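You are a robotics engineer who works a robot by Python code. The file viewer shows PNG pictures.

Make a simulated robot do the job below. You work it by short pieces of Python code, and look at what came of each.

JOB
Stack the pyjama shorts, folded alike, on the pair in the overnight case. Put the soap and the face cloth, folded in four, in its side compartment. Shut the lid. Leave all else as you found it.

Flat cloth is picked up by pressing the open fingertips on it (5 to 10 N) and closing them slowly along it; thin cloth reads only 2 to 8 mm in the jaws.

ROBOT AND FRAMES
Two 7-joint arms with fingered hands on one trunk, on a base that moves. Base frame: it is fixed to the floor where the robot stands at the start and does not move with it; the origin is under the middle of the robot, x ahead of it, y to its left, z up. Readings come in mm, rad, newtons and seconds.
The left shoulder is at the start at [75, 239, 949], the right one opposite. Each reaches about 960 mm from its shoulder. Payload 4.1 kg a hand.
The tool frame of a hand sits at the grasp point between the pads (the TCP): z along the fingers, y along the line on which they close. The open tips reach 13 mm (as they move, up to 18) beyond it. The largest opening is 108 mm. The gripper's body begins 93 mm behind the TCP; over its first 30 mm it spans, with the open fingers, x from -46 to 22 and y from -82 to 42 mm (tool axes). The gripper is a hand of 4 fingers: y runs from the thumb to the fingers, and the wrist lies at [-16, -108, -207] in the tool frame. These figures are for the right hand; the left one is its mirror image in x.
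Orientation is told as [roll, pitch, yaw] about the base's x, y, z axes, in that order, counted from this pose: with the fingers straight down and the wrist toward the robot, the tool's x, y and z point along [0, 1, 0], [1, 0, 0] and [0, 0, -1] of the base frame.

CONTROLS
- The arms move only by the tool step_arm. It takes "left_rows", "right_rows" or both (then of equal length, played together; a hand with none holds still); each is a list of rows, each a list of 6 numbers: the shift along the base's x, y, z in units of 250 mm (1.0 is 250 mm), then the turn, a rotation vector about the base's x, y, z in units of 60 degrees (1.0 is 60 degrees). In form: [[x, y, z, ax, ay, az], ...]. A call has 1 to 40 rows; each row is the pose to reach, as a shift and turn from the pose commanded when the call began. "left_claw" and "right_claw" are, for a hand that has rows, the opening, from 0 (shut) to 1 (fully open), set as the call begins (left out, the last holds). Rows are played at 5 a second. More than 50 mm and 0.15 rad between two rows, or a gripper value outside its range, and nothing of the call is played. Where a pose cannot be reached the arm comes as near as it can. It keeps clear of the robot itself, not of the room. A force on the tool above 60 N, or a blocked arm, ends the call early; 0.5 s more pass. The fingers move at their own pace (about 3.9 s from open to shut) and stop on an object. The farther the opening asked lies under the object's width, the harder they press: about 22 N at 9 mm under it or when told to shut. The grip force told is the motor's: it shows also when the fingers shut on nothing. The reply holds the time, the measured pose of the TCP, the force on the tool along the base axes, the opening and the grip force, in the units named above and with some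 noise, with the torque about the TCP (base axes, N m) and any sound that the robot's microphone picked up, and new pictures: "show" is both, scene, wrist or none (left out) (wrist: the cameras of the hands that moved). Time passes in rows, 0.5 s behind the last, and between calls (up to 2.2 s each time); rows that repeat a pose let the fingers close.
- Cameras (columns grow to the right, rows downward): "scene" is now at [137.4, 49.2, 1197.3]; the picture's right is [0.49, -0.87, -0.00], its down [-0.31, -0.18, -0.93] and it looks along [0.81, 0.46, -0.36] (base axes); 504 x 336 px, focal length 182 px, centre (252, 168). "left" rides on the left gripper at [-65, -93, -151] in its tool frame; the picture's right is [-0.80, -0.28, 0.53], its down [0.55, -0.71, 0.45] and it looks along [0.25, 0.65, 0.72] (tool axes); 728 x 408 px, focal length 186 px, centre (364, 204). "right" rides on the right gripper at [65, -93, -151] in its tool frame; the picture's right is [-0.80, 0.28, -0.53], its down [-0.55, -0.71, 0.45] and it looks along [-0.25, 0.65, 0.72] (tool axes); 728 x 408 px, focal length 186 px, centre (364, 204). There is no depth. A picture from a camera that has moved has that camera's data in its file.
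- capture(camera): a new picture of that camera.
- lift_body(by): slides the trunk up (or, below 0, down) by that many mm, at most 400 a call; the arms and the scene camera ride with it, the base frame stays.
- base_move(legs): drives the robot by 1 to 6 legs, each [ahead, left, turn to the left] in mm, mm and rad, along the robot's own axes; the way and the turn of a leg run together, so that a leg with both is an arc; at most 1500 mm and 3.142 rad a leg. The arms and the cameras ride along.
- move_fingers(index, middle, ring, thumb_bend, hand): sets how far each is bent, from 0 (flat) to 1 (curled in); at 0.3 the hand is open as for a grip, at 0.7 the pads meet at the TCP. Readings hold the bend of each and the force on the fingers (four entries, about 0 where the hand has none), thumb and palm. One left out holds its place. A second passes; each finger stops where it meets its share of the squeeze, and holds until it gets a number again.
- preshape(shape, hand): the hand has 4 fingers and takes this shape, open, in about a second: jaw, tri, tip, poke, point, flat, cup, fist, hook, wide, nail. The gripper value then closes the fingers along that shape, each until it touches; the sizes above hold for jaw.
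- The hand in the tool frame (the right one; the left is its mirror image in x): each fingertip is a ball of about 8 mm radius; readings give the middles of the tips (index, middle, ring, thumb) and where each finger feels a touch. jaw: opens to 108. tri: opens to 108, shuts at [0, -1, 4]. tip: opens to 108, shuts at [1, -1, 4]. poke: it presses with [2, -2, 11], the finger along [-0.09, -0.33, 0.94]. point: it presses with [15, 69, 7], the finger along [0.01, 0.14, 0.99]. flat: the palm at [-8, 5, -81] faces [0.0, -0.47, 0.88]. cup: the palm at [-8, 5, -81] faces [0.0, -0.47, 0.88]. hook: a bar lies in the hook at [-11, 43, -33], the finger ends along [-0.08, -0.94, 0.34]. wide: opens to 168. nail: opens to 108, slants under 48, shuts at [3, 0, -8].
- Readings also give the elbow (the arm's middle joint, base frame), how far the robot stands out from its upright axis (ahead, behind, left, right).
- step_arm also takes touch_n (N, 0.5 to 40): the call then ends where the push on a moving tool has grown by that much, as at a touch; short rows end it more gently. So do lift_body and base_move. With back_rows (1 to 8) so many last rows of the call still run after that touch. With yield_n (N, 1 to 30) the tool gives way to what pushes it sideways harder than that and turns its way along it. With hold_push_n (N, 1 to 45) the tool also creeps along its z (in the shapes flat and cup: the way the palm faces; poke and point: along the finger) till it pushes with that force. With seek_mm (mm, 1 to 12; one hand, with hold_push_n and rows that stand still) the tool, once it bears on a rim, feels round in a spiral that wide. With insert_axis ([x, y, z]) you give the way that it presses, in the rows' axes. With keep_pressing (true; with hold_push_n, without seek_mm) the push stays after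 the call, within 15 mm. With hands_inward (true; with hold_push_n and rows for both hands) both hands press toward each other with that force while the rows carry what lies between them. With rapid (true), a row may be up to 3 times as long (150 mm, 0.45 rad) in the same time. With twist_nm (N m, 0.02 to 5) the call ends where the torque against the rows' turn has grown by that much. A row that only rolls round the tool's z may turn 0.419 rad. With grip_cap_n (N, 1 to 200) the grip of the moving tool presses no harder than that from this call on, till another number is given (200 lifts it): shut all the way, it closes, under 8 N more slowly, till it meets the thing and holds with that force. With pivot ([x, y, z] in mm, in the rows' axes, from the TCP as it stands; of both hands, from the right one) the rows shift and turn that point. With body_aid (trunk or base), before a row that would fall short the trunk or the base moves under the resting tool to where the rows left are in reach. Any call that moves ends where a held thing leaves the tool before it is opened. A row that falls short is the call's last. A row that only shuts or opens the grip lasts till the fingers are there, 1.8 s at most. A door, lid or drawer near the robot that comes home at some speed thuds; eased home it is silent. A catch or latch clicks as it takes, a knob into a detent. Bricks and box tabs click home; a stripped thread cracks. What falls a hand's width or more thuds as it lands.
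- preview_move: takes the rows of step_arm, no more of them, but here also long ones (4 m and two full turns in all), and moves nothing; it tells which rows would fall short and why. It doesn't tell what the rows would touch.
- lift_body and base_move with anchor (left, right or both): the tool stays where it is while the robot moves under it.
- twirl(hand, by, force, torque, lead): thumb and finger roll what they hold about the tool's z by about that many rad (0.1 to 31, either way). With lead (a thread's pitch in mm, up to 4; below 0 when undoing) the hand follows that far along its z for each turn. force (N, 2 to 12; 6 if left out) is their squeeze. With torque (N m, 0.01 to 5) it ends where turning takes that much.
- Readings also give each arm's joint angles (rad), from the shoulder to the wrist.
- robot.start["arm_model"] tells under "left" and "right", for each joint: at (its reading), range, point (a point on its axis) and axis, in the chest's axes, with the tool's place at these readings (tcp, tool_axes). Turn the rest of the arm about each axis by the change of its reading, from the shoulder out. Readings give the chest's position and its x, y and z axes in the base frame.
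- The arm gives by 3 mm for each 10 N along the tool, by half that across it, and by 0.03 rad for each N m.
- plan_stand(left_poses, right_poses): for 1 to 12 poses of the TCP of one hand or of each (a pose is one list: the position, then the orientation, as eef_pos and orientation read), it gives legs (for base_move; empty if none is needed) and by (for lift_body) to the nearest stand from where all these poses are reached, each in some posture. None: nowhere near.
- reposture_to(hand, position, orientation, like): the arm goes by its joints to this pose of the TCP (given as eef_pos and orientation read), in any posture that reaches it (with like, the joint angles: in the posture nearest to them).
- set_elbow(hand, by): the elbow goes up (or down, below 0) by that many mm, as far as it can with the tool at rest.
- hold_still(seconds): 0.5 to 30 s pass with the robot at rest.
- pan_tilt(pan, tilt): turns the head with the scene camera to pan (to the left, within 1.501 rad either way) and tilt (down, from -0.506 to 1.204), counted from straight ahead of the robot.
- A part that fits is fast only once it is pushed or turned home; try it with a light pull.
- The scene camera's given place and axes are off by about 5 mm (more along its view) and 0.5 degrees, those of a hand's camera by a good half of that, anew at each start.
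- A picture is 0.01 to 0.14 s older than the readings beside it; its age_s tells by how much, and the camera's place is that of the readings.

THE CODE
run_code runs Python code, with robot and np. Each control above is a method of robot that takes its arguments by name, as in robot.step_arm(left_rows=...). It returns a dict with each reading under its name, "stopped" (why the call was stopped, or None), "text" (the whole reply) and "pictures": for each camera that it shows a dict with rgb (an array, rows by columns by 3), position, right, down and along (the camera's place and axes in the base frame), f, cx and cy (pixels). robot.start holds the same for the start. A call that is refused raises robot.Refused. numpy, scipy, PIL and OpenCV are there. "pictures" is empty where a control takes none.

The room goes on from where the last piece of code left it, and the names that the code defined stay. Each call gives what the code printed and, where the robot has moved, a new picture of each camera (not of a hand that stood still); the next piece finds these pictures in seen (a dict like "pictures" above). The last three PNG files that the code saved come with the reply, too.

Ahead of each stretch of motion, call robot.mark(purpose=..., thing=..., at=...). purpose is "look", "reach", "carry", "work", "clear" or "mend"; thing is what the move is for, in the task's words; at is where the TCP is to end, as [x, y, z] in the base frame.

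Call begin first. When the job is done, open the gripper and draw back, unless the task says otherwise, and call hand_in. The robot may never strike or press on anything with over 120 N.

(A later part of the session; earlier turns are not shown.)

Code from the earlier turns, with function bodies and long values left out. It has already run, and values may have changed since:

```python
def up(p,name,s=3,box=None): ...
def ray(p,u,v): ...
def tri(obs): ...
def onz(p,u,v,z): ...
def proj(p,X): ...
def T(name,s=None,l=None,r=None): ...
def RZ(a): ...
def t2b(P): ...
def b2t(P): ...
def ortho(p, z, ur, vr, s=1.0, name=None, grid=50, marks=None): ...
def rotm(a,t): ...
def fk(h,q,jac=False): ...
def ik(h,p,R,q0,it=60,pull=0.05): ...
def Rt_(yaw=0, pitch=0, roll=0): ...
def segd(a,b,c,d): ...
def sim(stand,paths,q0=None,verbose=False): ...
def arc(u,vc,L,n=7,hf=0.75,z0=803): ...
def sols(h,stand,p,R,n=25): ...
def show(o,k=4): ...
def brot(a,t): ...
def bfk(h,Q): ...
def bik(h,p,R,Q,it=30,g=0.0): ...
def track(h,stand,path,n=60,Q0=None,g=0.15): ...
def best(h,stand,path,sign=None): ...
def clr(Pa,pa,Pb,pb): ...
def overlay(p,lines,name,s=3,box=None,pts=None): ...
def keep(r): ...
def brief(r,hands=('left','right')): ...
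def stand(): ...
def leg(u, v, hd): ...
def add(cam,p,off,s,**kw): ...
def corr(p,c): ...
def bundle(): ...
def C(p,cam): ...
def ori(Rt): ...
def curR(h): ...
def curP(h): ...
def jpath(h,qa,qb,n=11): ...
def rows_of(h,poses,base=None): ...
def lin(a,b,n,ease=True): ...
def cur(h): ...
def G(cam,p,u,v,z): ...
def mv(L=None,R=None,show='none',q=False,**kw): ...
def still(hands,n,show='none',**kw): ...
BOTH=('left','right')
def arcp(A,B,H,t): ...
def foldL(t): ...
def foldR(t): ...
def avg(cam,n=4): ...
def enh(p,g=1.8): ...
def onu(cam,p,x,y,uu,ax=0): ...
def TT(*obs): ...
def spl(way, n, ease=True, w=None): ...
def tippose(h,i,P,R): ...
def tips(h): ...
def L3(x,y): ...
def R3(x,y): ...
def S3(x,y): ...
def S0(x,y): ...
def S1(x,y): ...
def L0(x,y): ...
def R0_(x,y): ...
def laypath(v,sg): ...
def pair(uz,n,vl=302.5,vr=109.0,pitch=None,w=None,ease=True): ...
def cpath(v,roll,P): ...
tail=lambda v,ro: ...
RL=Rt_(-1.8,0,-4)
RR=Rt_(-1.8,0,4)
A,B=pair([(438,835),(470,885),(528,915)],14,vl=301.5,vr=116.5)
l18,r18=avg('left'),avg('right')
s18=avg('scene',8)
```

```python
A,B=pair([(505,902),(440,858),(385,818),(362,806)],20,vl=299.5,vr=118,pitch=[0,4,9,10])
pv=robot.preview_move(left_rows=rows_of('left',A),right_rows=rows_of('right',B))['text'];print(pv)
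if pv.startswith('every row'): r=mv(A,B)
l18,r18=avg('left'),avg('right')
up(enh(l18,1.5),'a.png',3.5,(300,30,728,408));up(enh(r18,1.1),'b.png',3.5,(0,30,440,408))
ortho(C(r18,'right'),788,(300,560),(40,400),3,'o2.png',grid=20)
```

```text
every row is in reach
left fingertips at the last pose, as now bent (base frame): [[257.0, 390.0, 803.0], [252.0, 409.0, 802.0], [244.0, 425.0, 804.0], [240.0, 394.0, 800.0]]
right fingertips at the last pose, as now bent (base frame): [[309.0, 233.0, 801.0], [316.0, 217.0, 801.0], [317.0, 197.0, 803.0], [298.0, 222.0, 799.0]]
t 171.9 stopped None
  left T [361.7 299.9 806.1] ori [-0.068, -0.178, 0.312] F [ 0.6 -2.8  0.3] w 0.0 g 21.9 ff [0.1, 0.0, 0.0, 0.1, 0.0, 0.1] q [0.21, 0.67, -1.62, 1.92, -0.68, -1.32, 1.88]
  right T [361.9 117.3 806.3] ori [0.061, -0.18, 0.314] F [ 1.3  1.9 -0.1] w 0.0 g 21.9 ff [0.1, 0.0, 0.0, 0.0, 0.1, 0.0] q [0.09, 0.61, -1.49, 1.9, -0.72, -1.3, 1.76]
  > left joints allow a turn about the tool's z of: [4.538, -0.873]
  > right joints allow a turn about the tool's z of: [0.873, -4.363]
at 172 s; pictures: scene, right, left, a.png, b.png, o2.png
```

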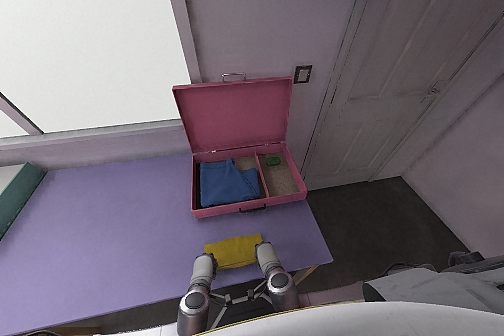

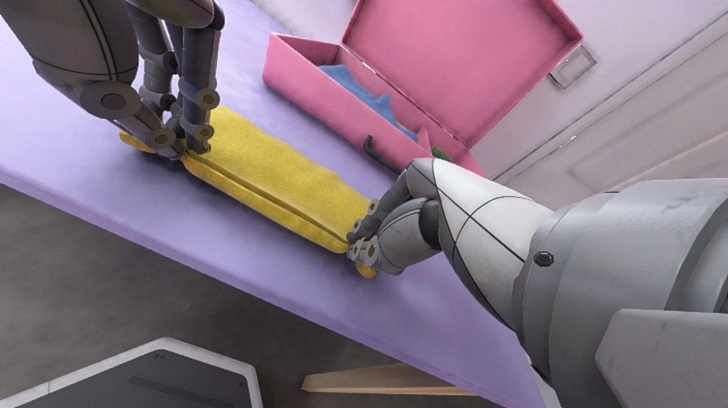

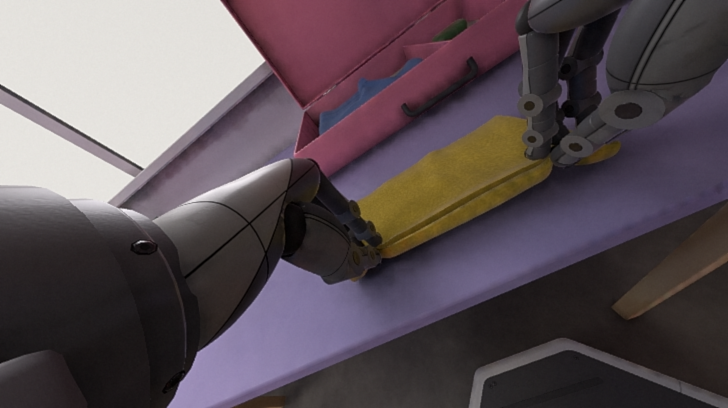

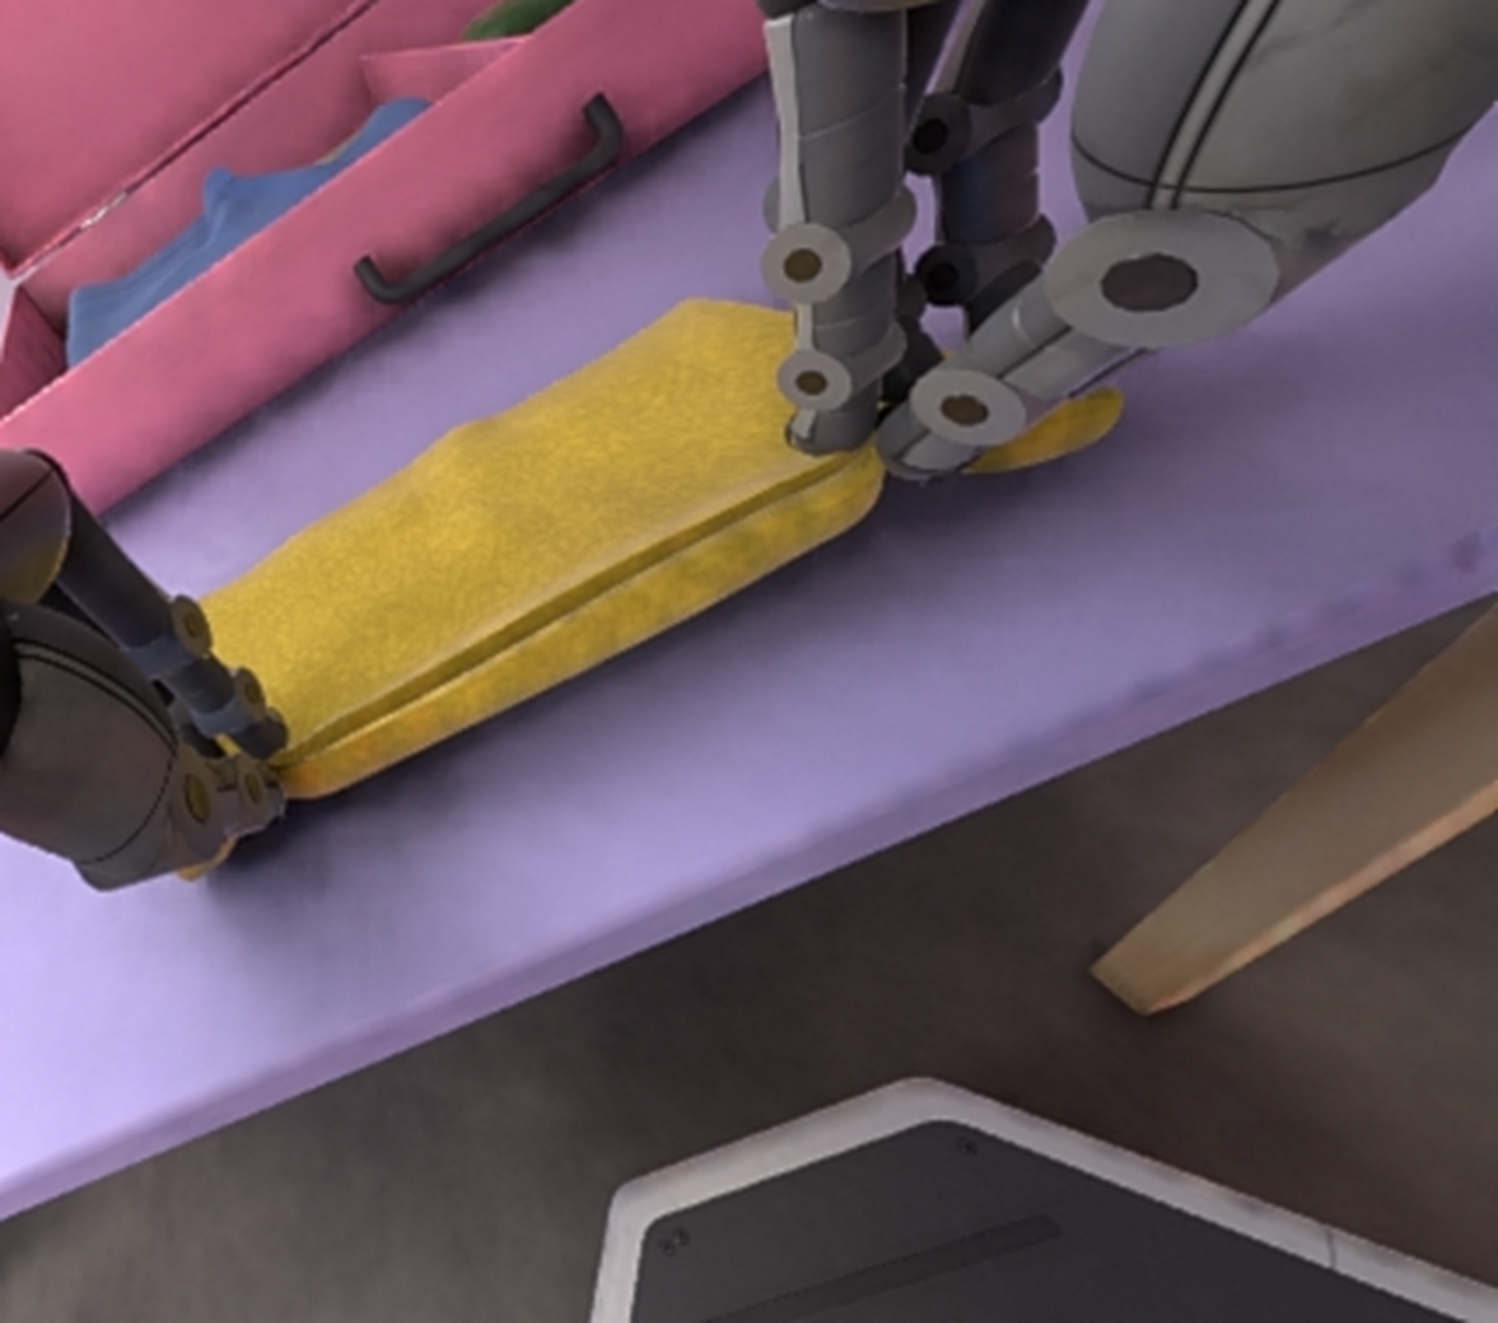

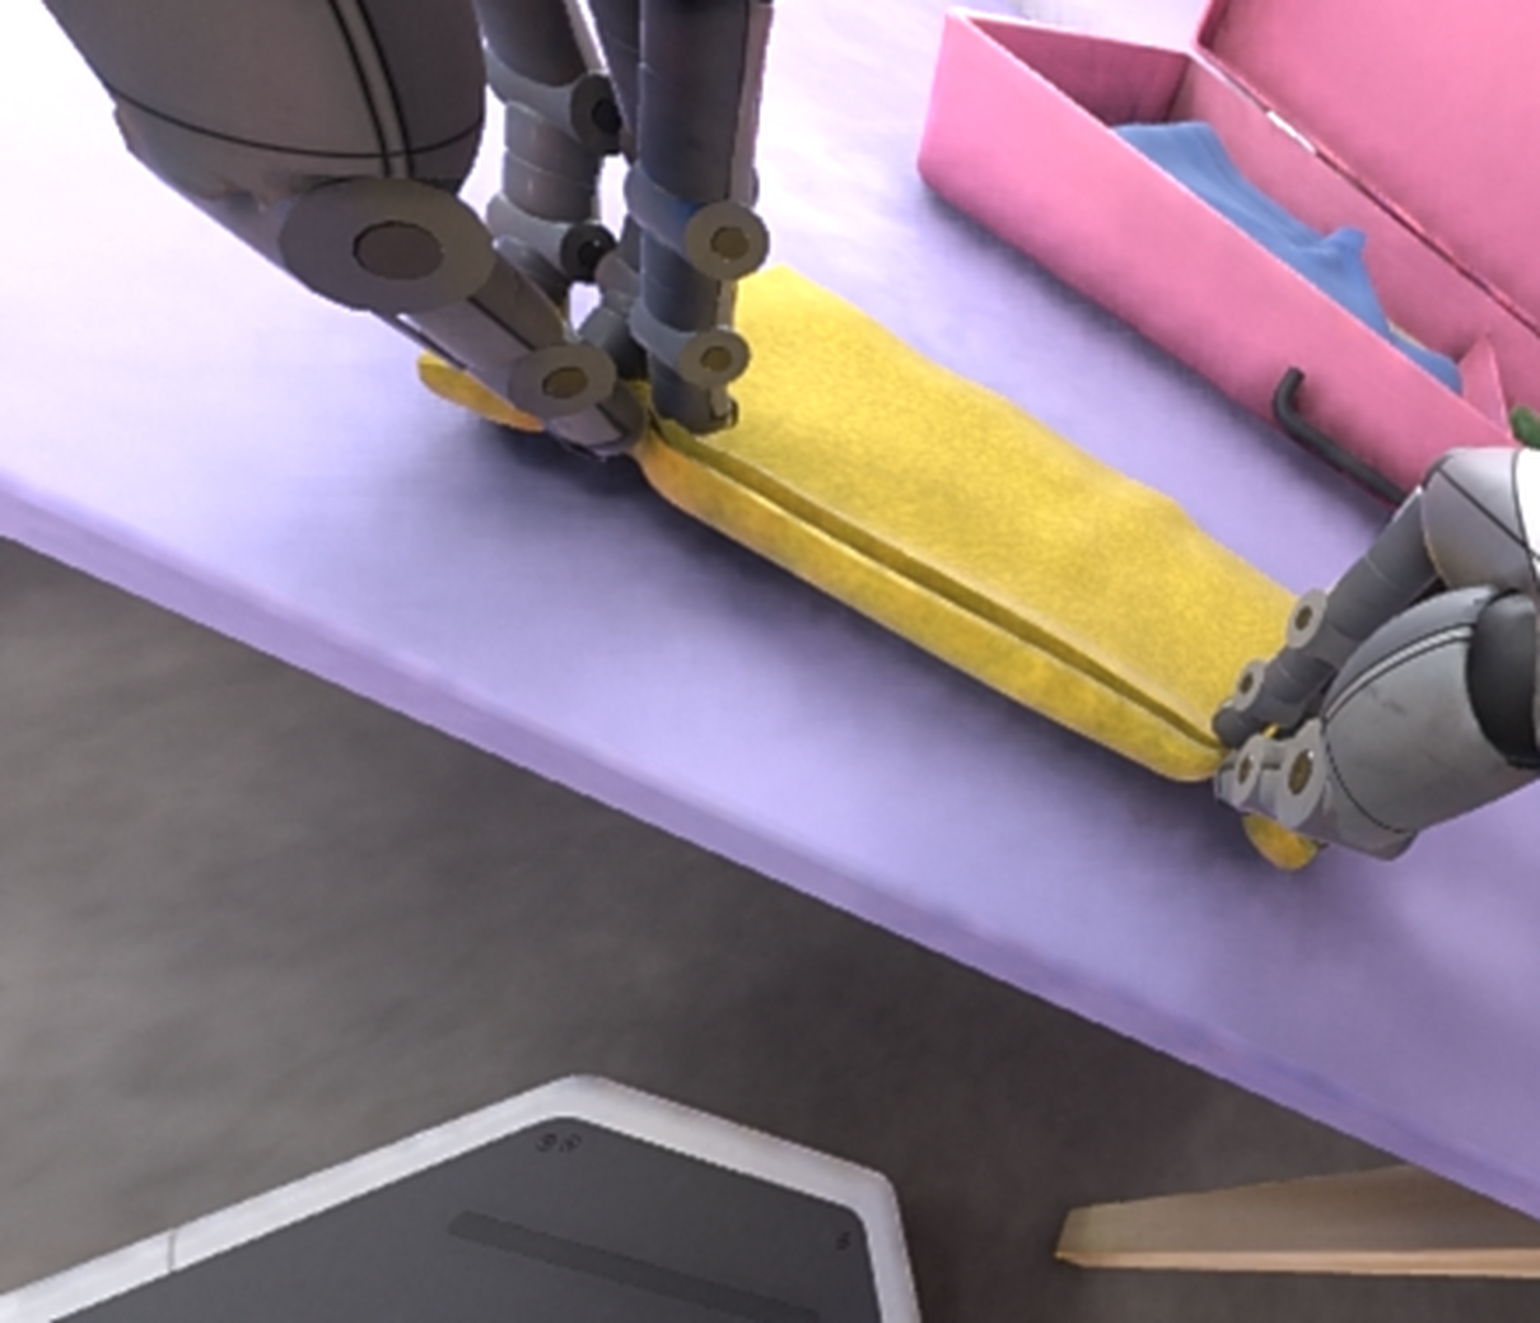

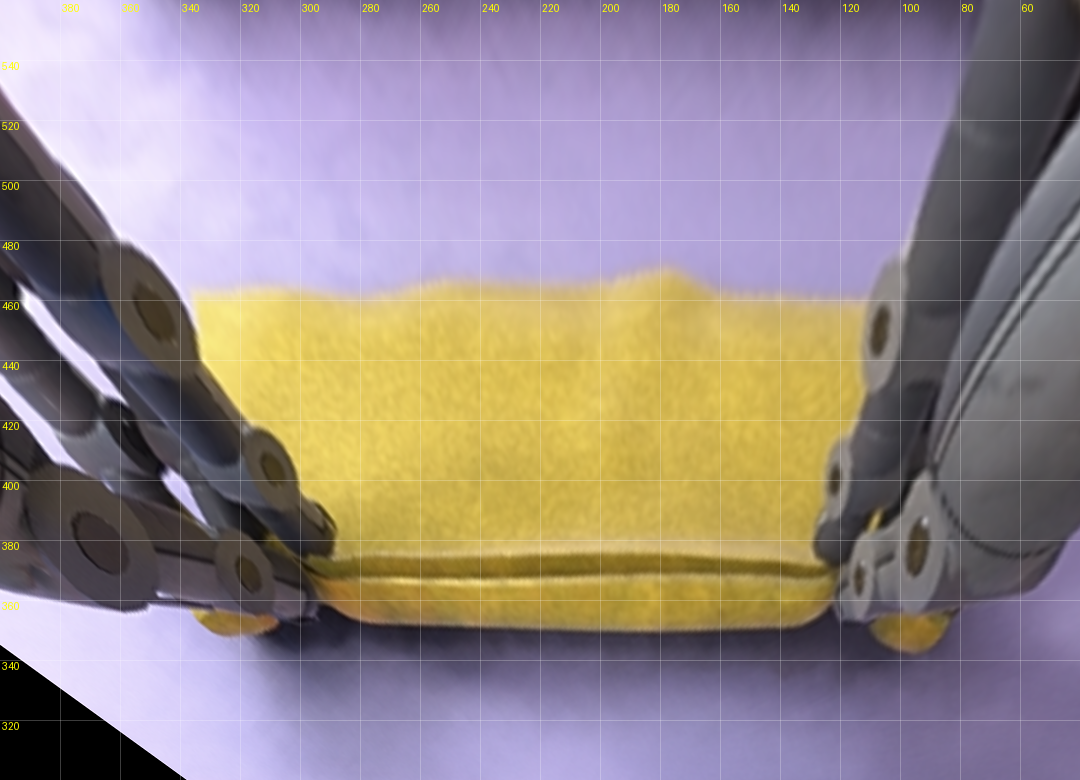

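```python
robot.mark(purpose="clear",thing="face cloth",at=t2b([375,118,870]).tolist())
A,B=pair([(361,809),(360,825),(375,870)],12,vl=299.5,vr=118,pitch=[10,8,0],w=[5,3,4],ease=False)
r=mv(A,B,left_claw=0.4,right_claw=0.4)
l18,r18=avg('left'),avg('right')
up(enh(l18,1.5),'a.png',3.5,(300,100,728,408));up(enh(r18,1.1),'b.png',3.5,(0,100,440,408))
ortho(C(r18,'right'),788,(300,560),(40,400),3,'o2.png',grid=20)
```

```text
t 174.8 stopped None
  left T [375.6 300.  870.3] ori [-0.068, 0.0, 0.312] F [ 0.1 -1.1  0.1] w 42.8 g 0.1 ff [0.0, 0.0, 0.1, 0.0, 0.1, 0.1] q [0.29, 0.71, -1.54, 2.2, -0.35, -1.46, 1.69]
  right T [375.3 118.5 869.3] ori [0.07, 0.002, 0.314] F [ 0.4  0.3 -0.8] w 43.1 g 0.0 ff [0.0, 0.0, 0.0, 0.1, 0.0, 0.1] q [0.18, 0.63, -1.42, 2.17, -0.39, -1.47, 1.57]
  > left joints allow a turn about the tool's z of: [4.538, -0.698]
  > right joints allow a turn about the tool's z of: [0.698, -4.538]
at 175 s; pictures: scene, right, left, a.png, b.png, o2.png
```

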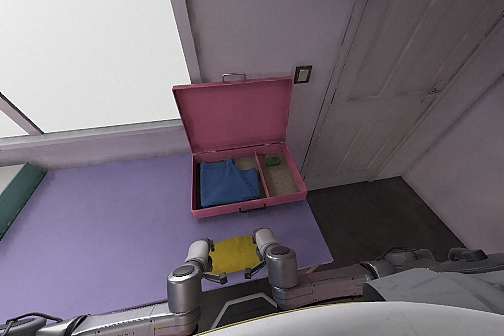

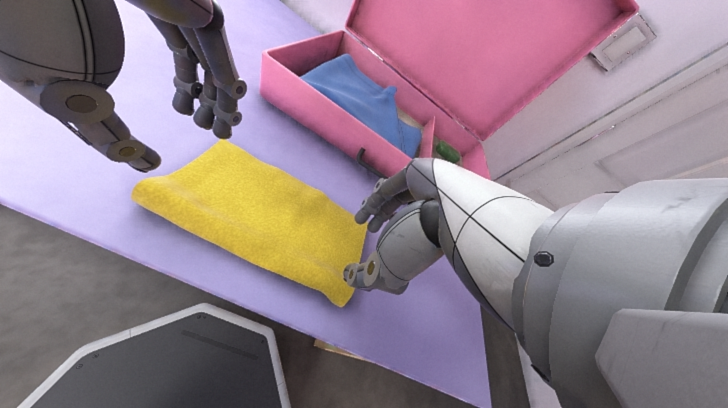

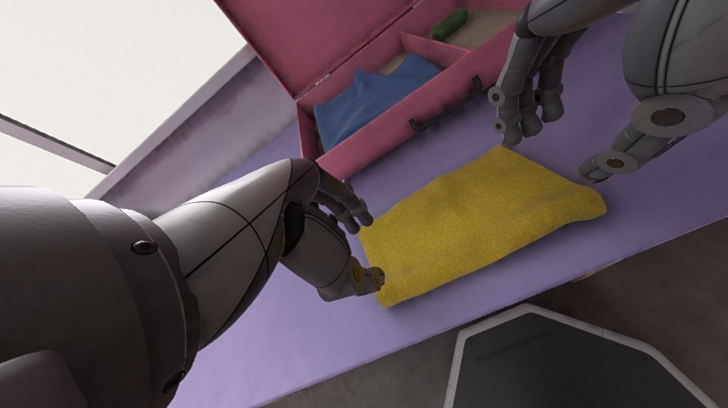

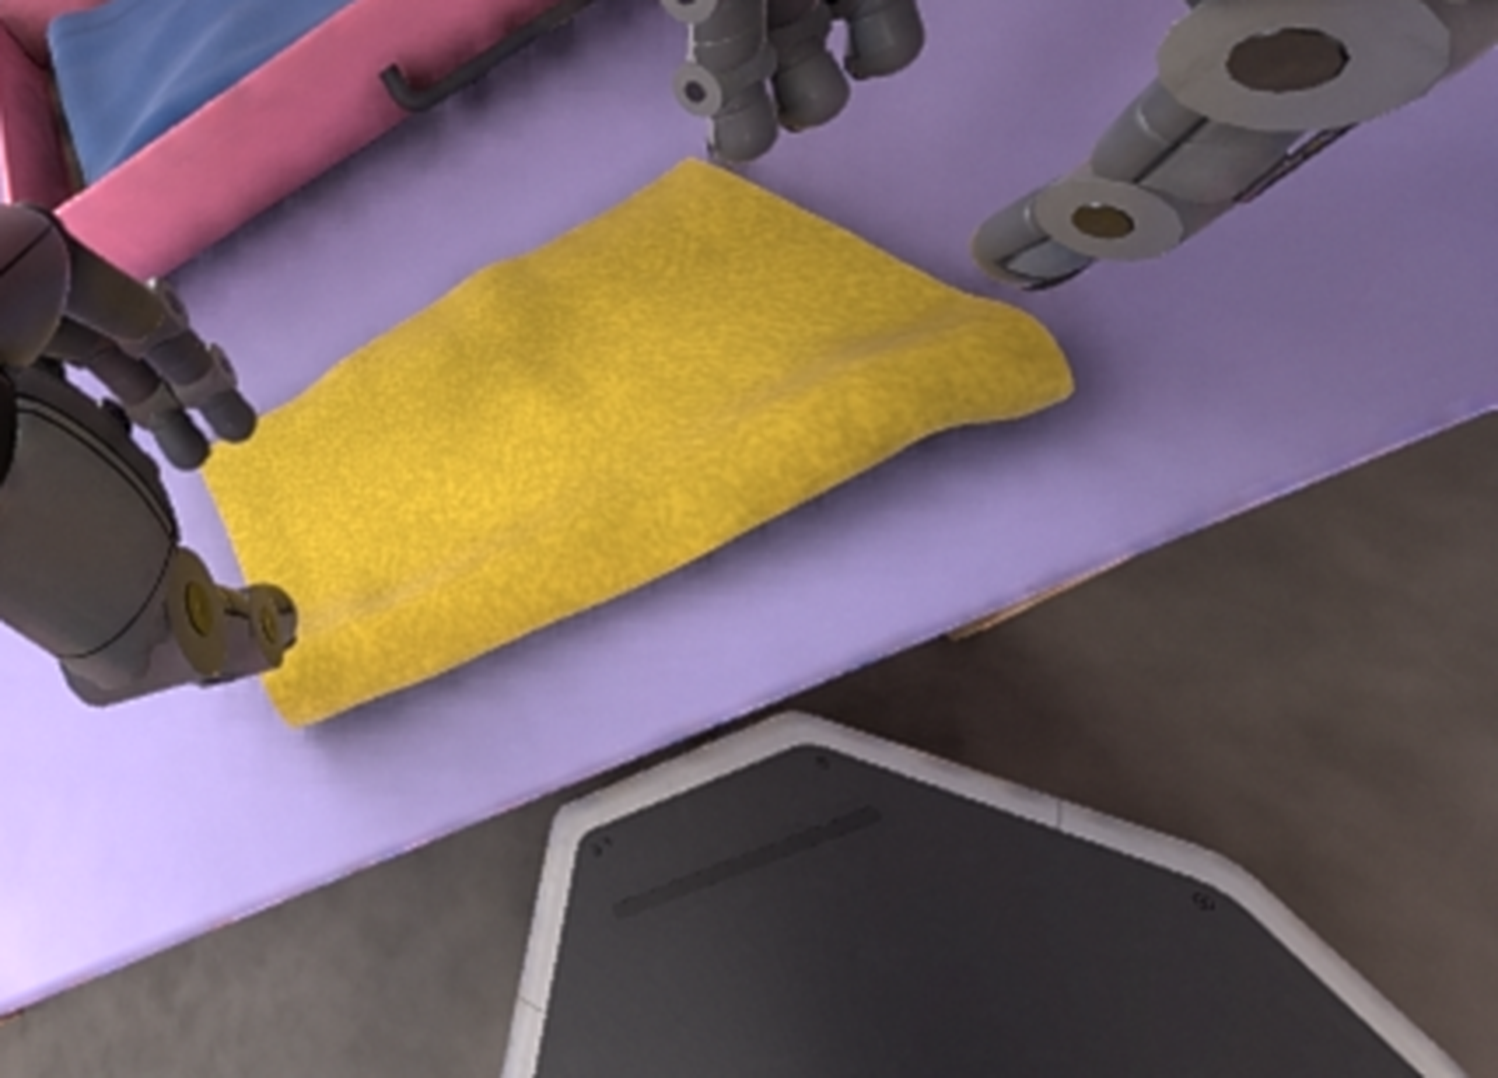

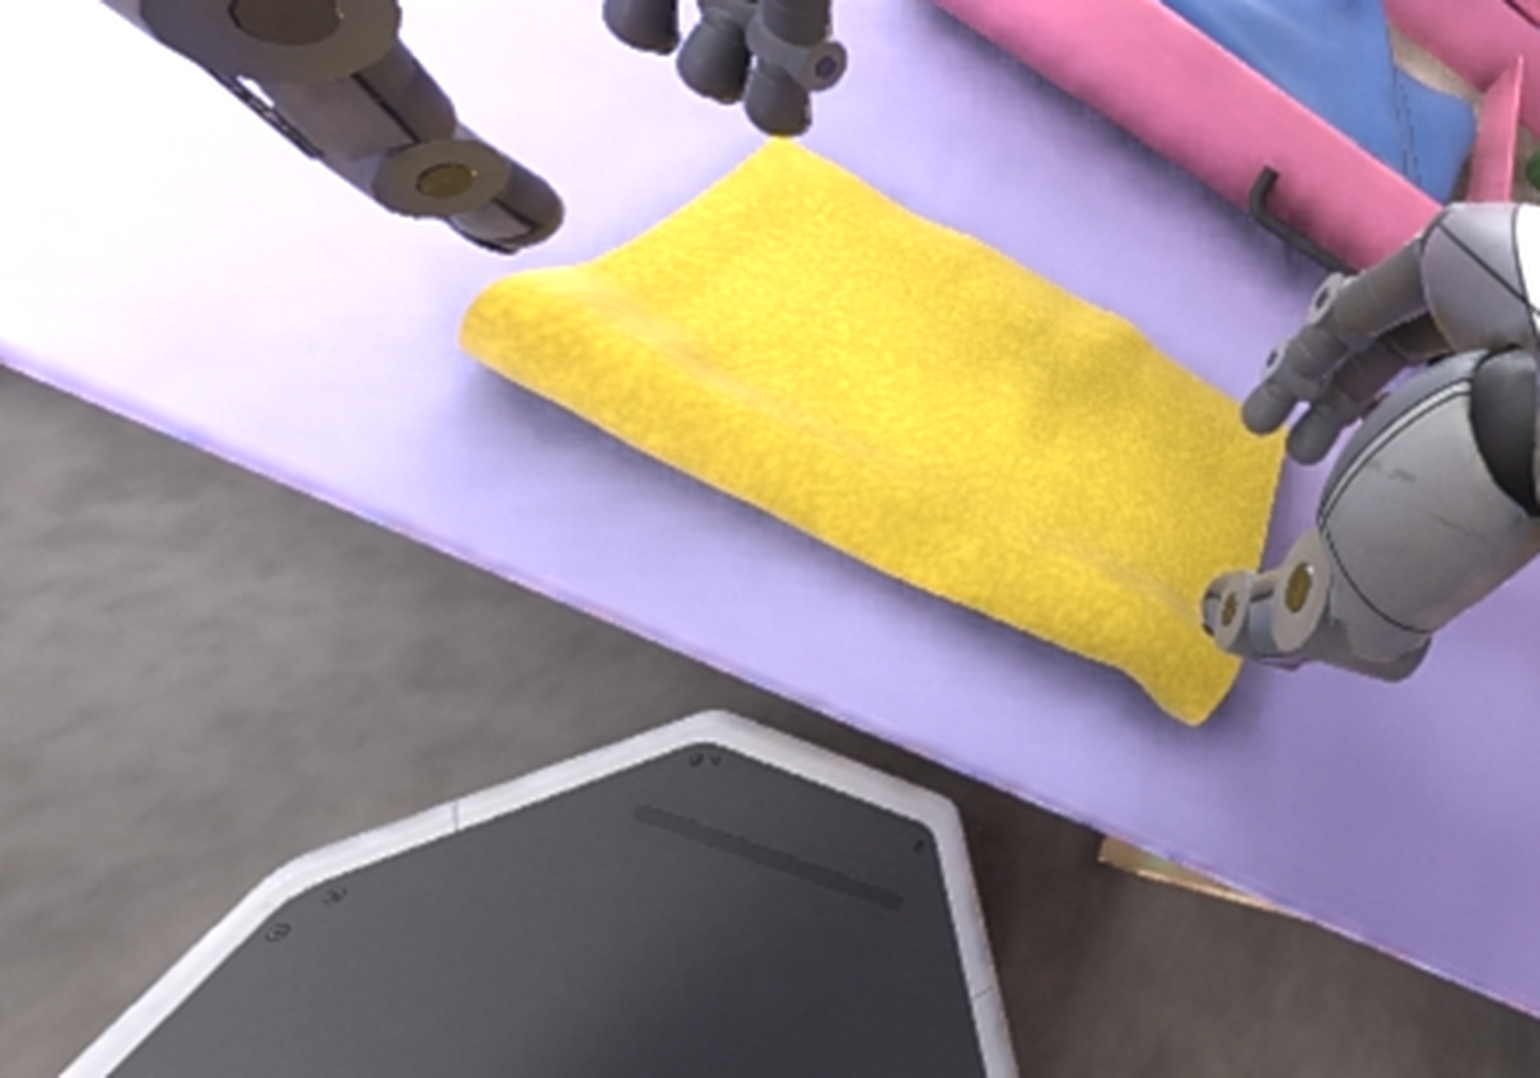

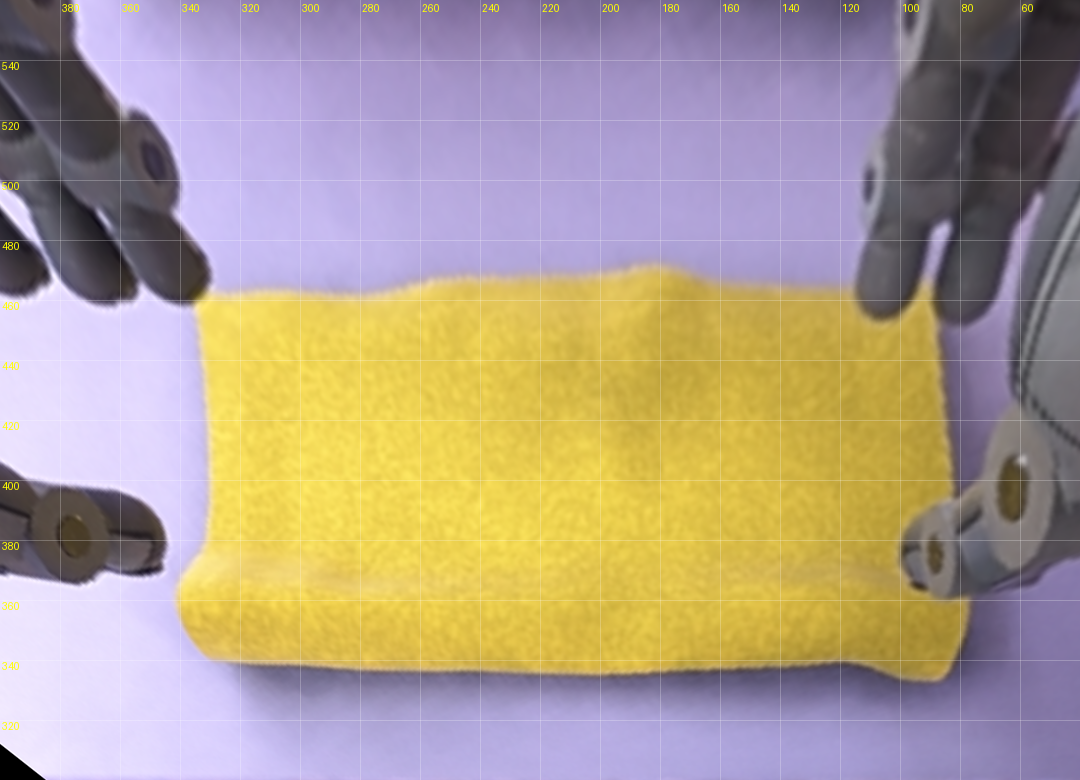

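```python
RC=Rt_(90,0,2);PC=np.array([397,209,804.])
robot.mark(purpose="reach",thing="face cloth, second fold",at=t2b([397,209,796]).tolist())
A=spl([cur('left'),([440,520,940],Rt_(-10)),([500,600,980],Rt_(-15))],20,w=[10,10])
B=spl([cur('right'),([385,150,865],Rt_(45,0,3)),(PC+[0,0,35],RC),(PC,RC)],20,w=[8,7.5,4.5])
pv=robot.preview_move(left_rows=rows_of('left',A),right_rows=rows_of('right',B))['text'];print(pv)
if pv.startswith('every row'):
    r=mv(A,B,right_claw=0.56)
    r=still(['right'],12,hold_push_n=8);print(tips('right'))
r19=avg('right');l19=avg('left');up(enh(r19,1.1),'b.png',3.5,(100,100,540,408));up(enh(l19,1.5),'a.png',5,(480,200,728,408))
```

```text
every row is in reach
left fingertips at the last pose, as now bent (base frame): [[319.0, 718.0, 975.0], [319.0, 737.0, 975.0], [318.0, 755.0, 979.0], [260.0, 726.0, 976.0]]
right fingertips at the last pose, as now bent (base frame): [[295.0, 347.0, 800.0], [313.0, 353.0, 798.0], [330.0, 358.0, 803.0], [325.0, 293.0, 801.0]]
t 179.9 stopped None
  left T [500.  600.1 979.6] ori [-0.002, 0.002, 0.058] F [-0.9 -1.4  0.5] w 42.8 g 0.1 ff [0.0, 0.1, 0.1, 0.1, 0.0, 0.0] q [0.52, 1.58, -1.39, 2.16, 0.05, -0.47, 1.46]
  right T [396.7 208.5 803.4] ori [0.038, 0.0, 1.887] F [-0.5  0.8  1. ] w 57.7 g 0.0 ff [0.0, 0.1, 0.1, 0.1, 0.1, 0.1] q [0.92, 0.6, -1.98, 1.83, 0.28, -0.36, 0.63]
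  > left joints allow a turn about the tool's z of: [6.283, -2.094]
  > right joints allow a turn about the tool's z of: [2.618, -2.618]
t 182.7 stopped None
  right T [396.5 209.1 797.3] ori [0.037, -0.004, 1.887] F [ 1.2 -0.5  8.5] w 61.7 g 0.1 ff [0.0, 0.0, 0.0, 0.1, 0.1, 0.0] q [0.91, 0.59, -1.97, 1.82, 0.27, -0.35, 0.62]
  > right joints allow a turn about the tool's z of: [2.618, -2.618]
[[387.1 245.3 792.6]
 [406.3 247.1 792.9]
 [424.9 247.5 796.1]
 [401.  169.3 793.9]]
at 183 s; pictures: scene, right, left, b.png, a.png
```

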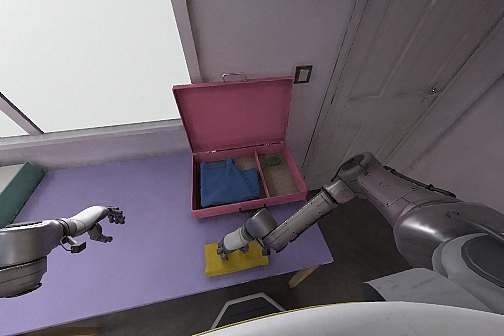

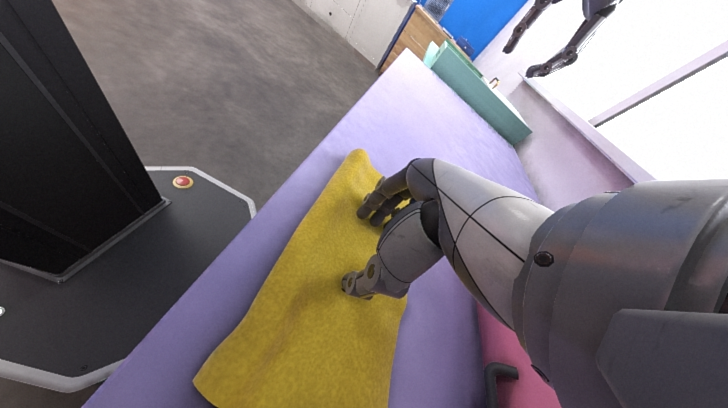

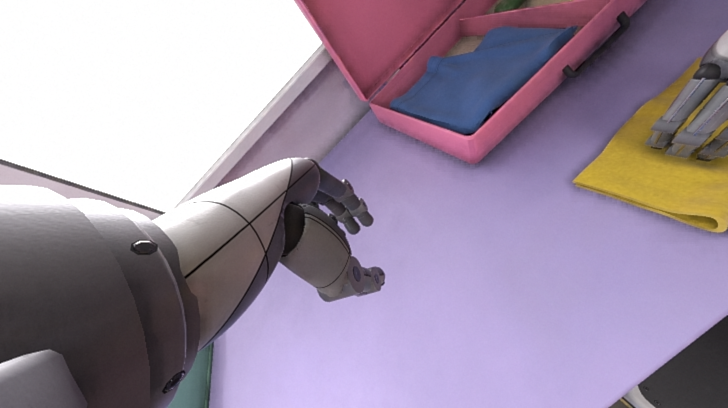

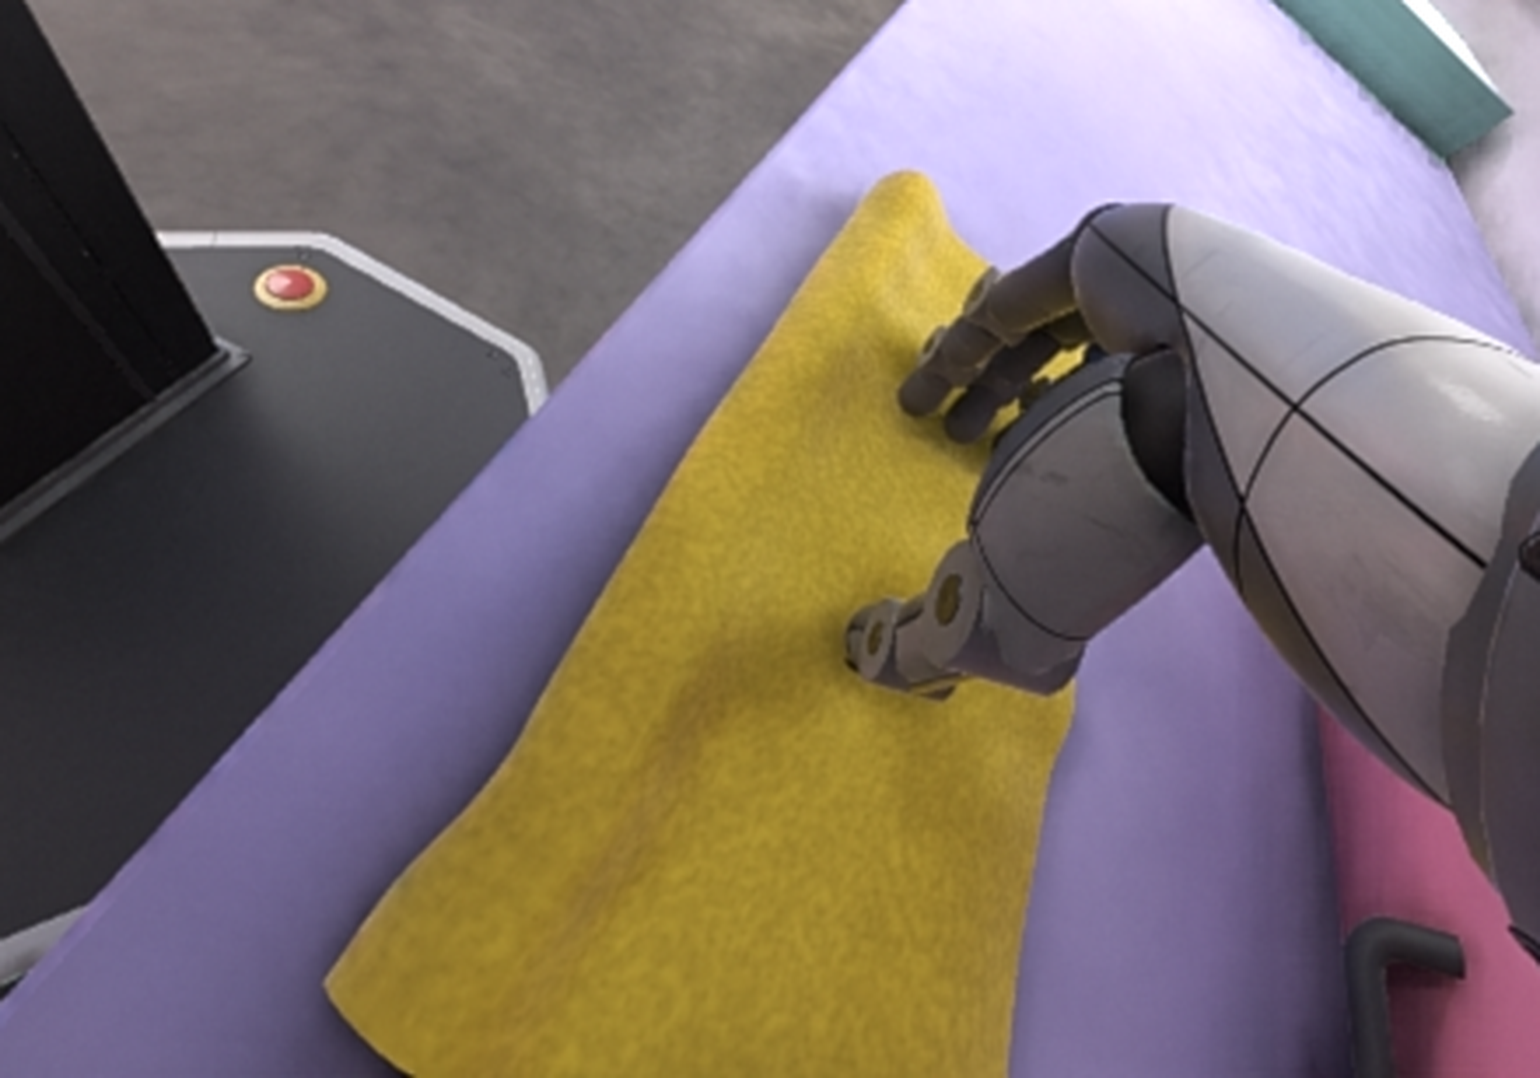

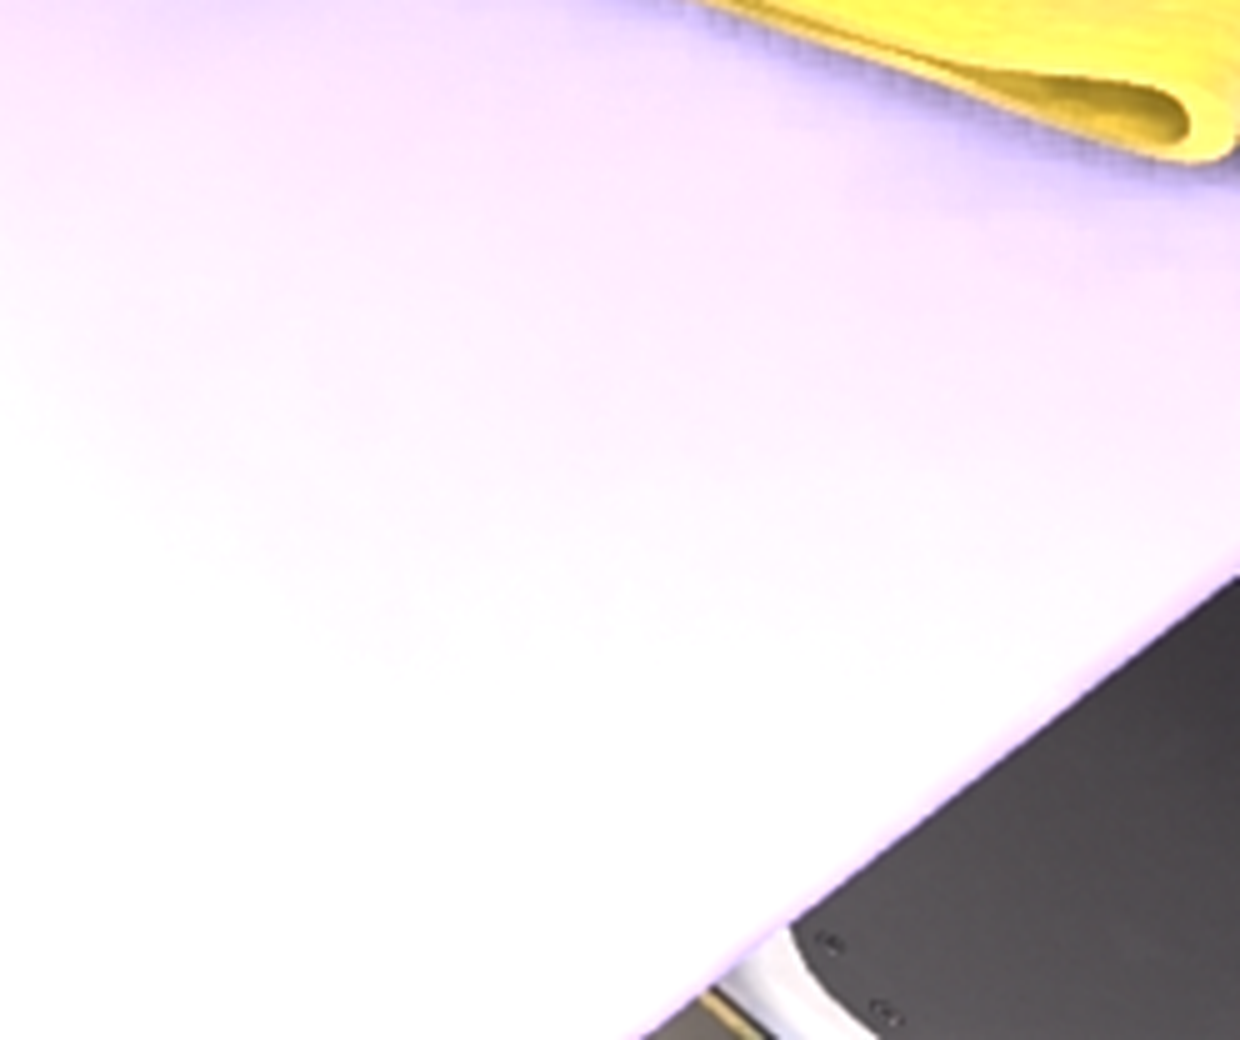

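```python
robot.mark(purpose="work",thing="face cloth, second fold",at=t2b([397,209,925]).tolist())
r=still(['right'],13,hold_push_n=8,right_claw=0)
r19=avg('right');up(enh(r19,1.1),'b.png',3.5,(100,100,540,408))
l19=avg('left');up(enh(l19,1.2),'a.png',7,(548,40,728,240))
```

```text
t 188.4 stopped None
  right T [395.9 209.1 797.7] ori [0.038, 0.0, 1.888] F [-0.3  0.3  8. ] w 0.0 g 21.9 ff [0.0, 0.1, 0.0, 0.0, 0.0, 0.0] q [0.91, 0.59, -1.98, 1.82, 0.28, -0.35, 0.63]
  > right joints allow a turn about the tool's z of: [2.618, -2.618]
at 188 s; pictures: scene, right, b.png, a.png
```

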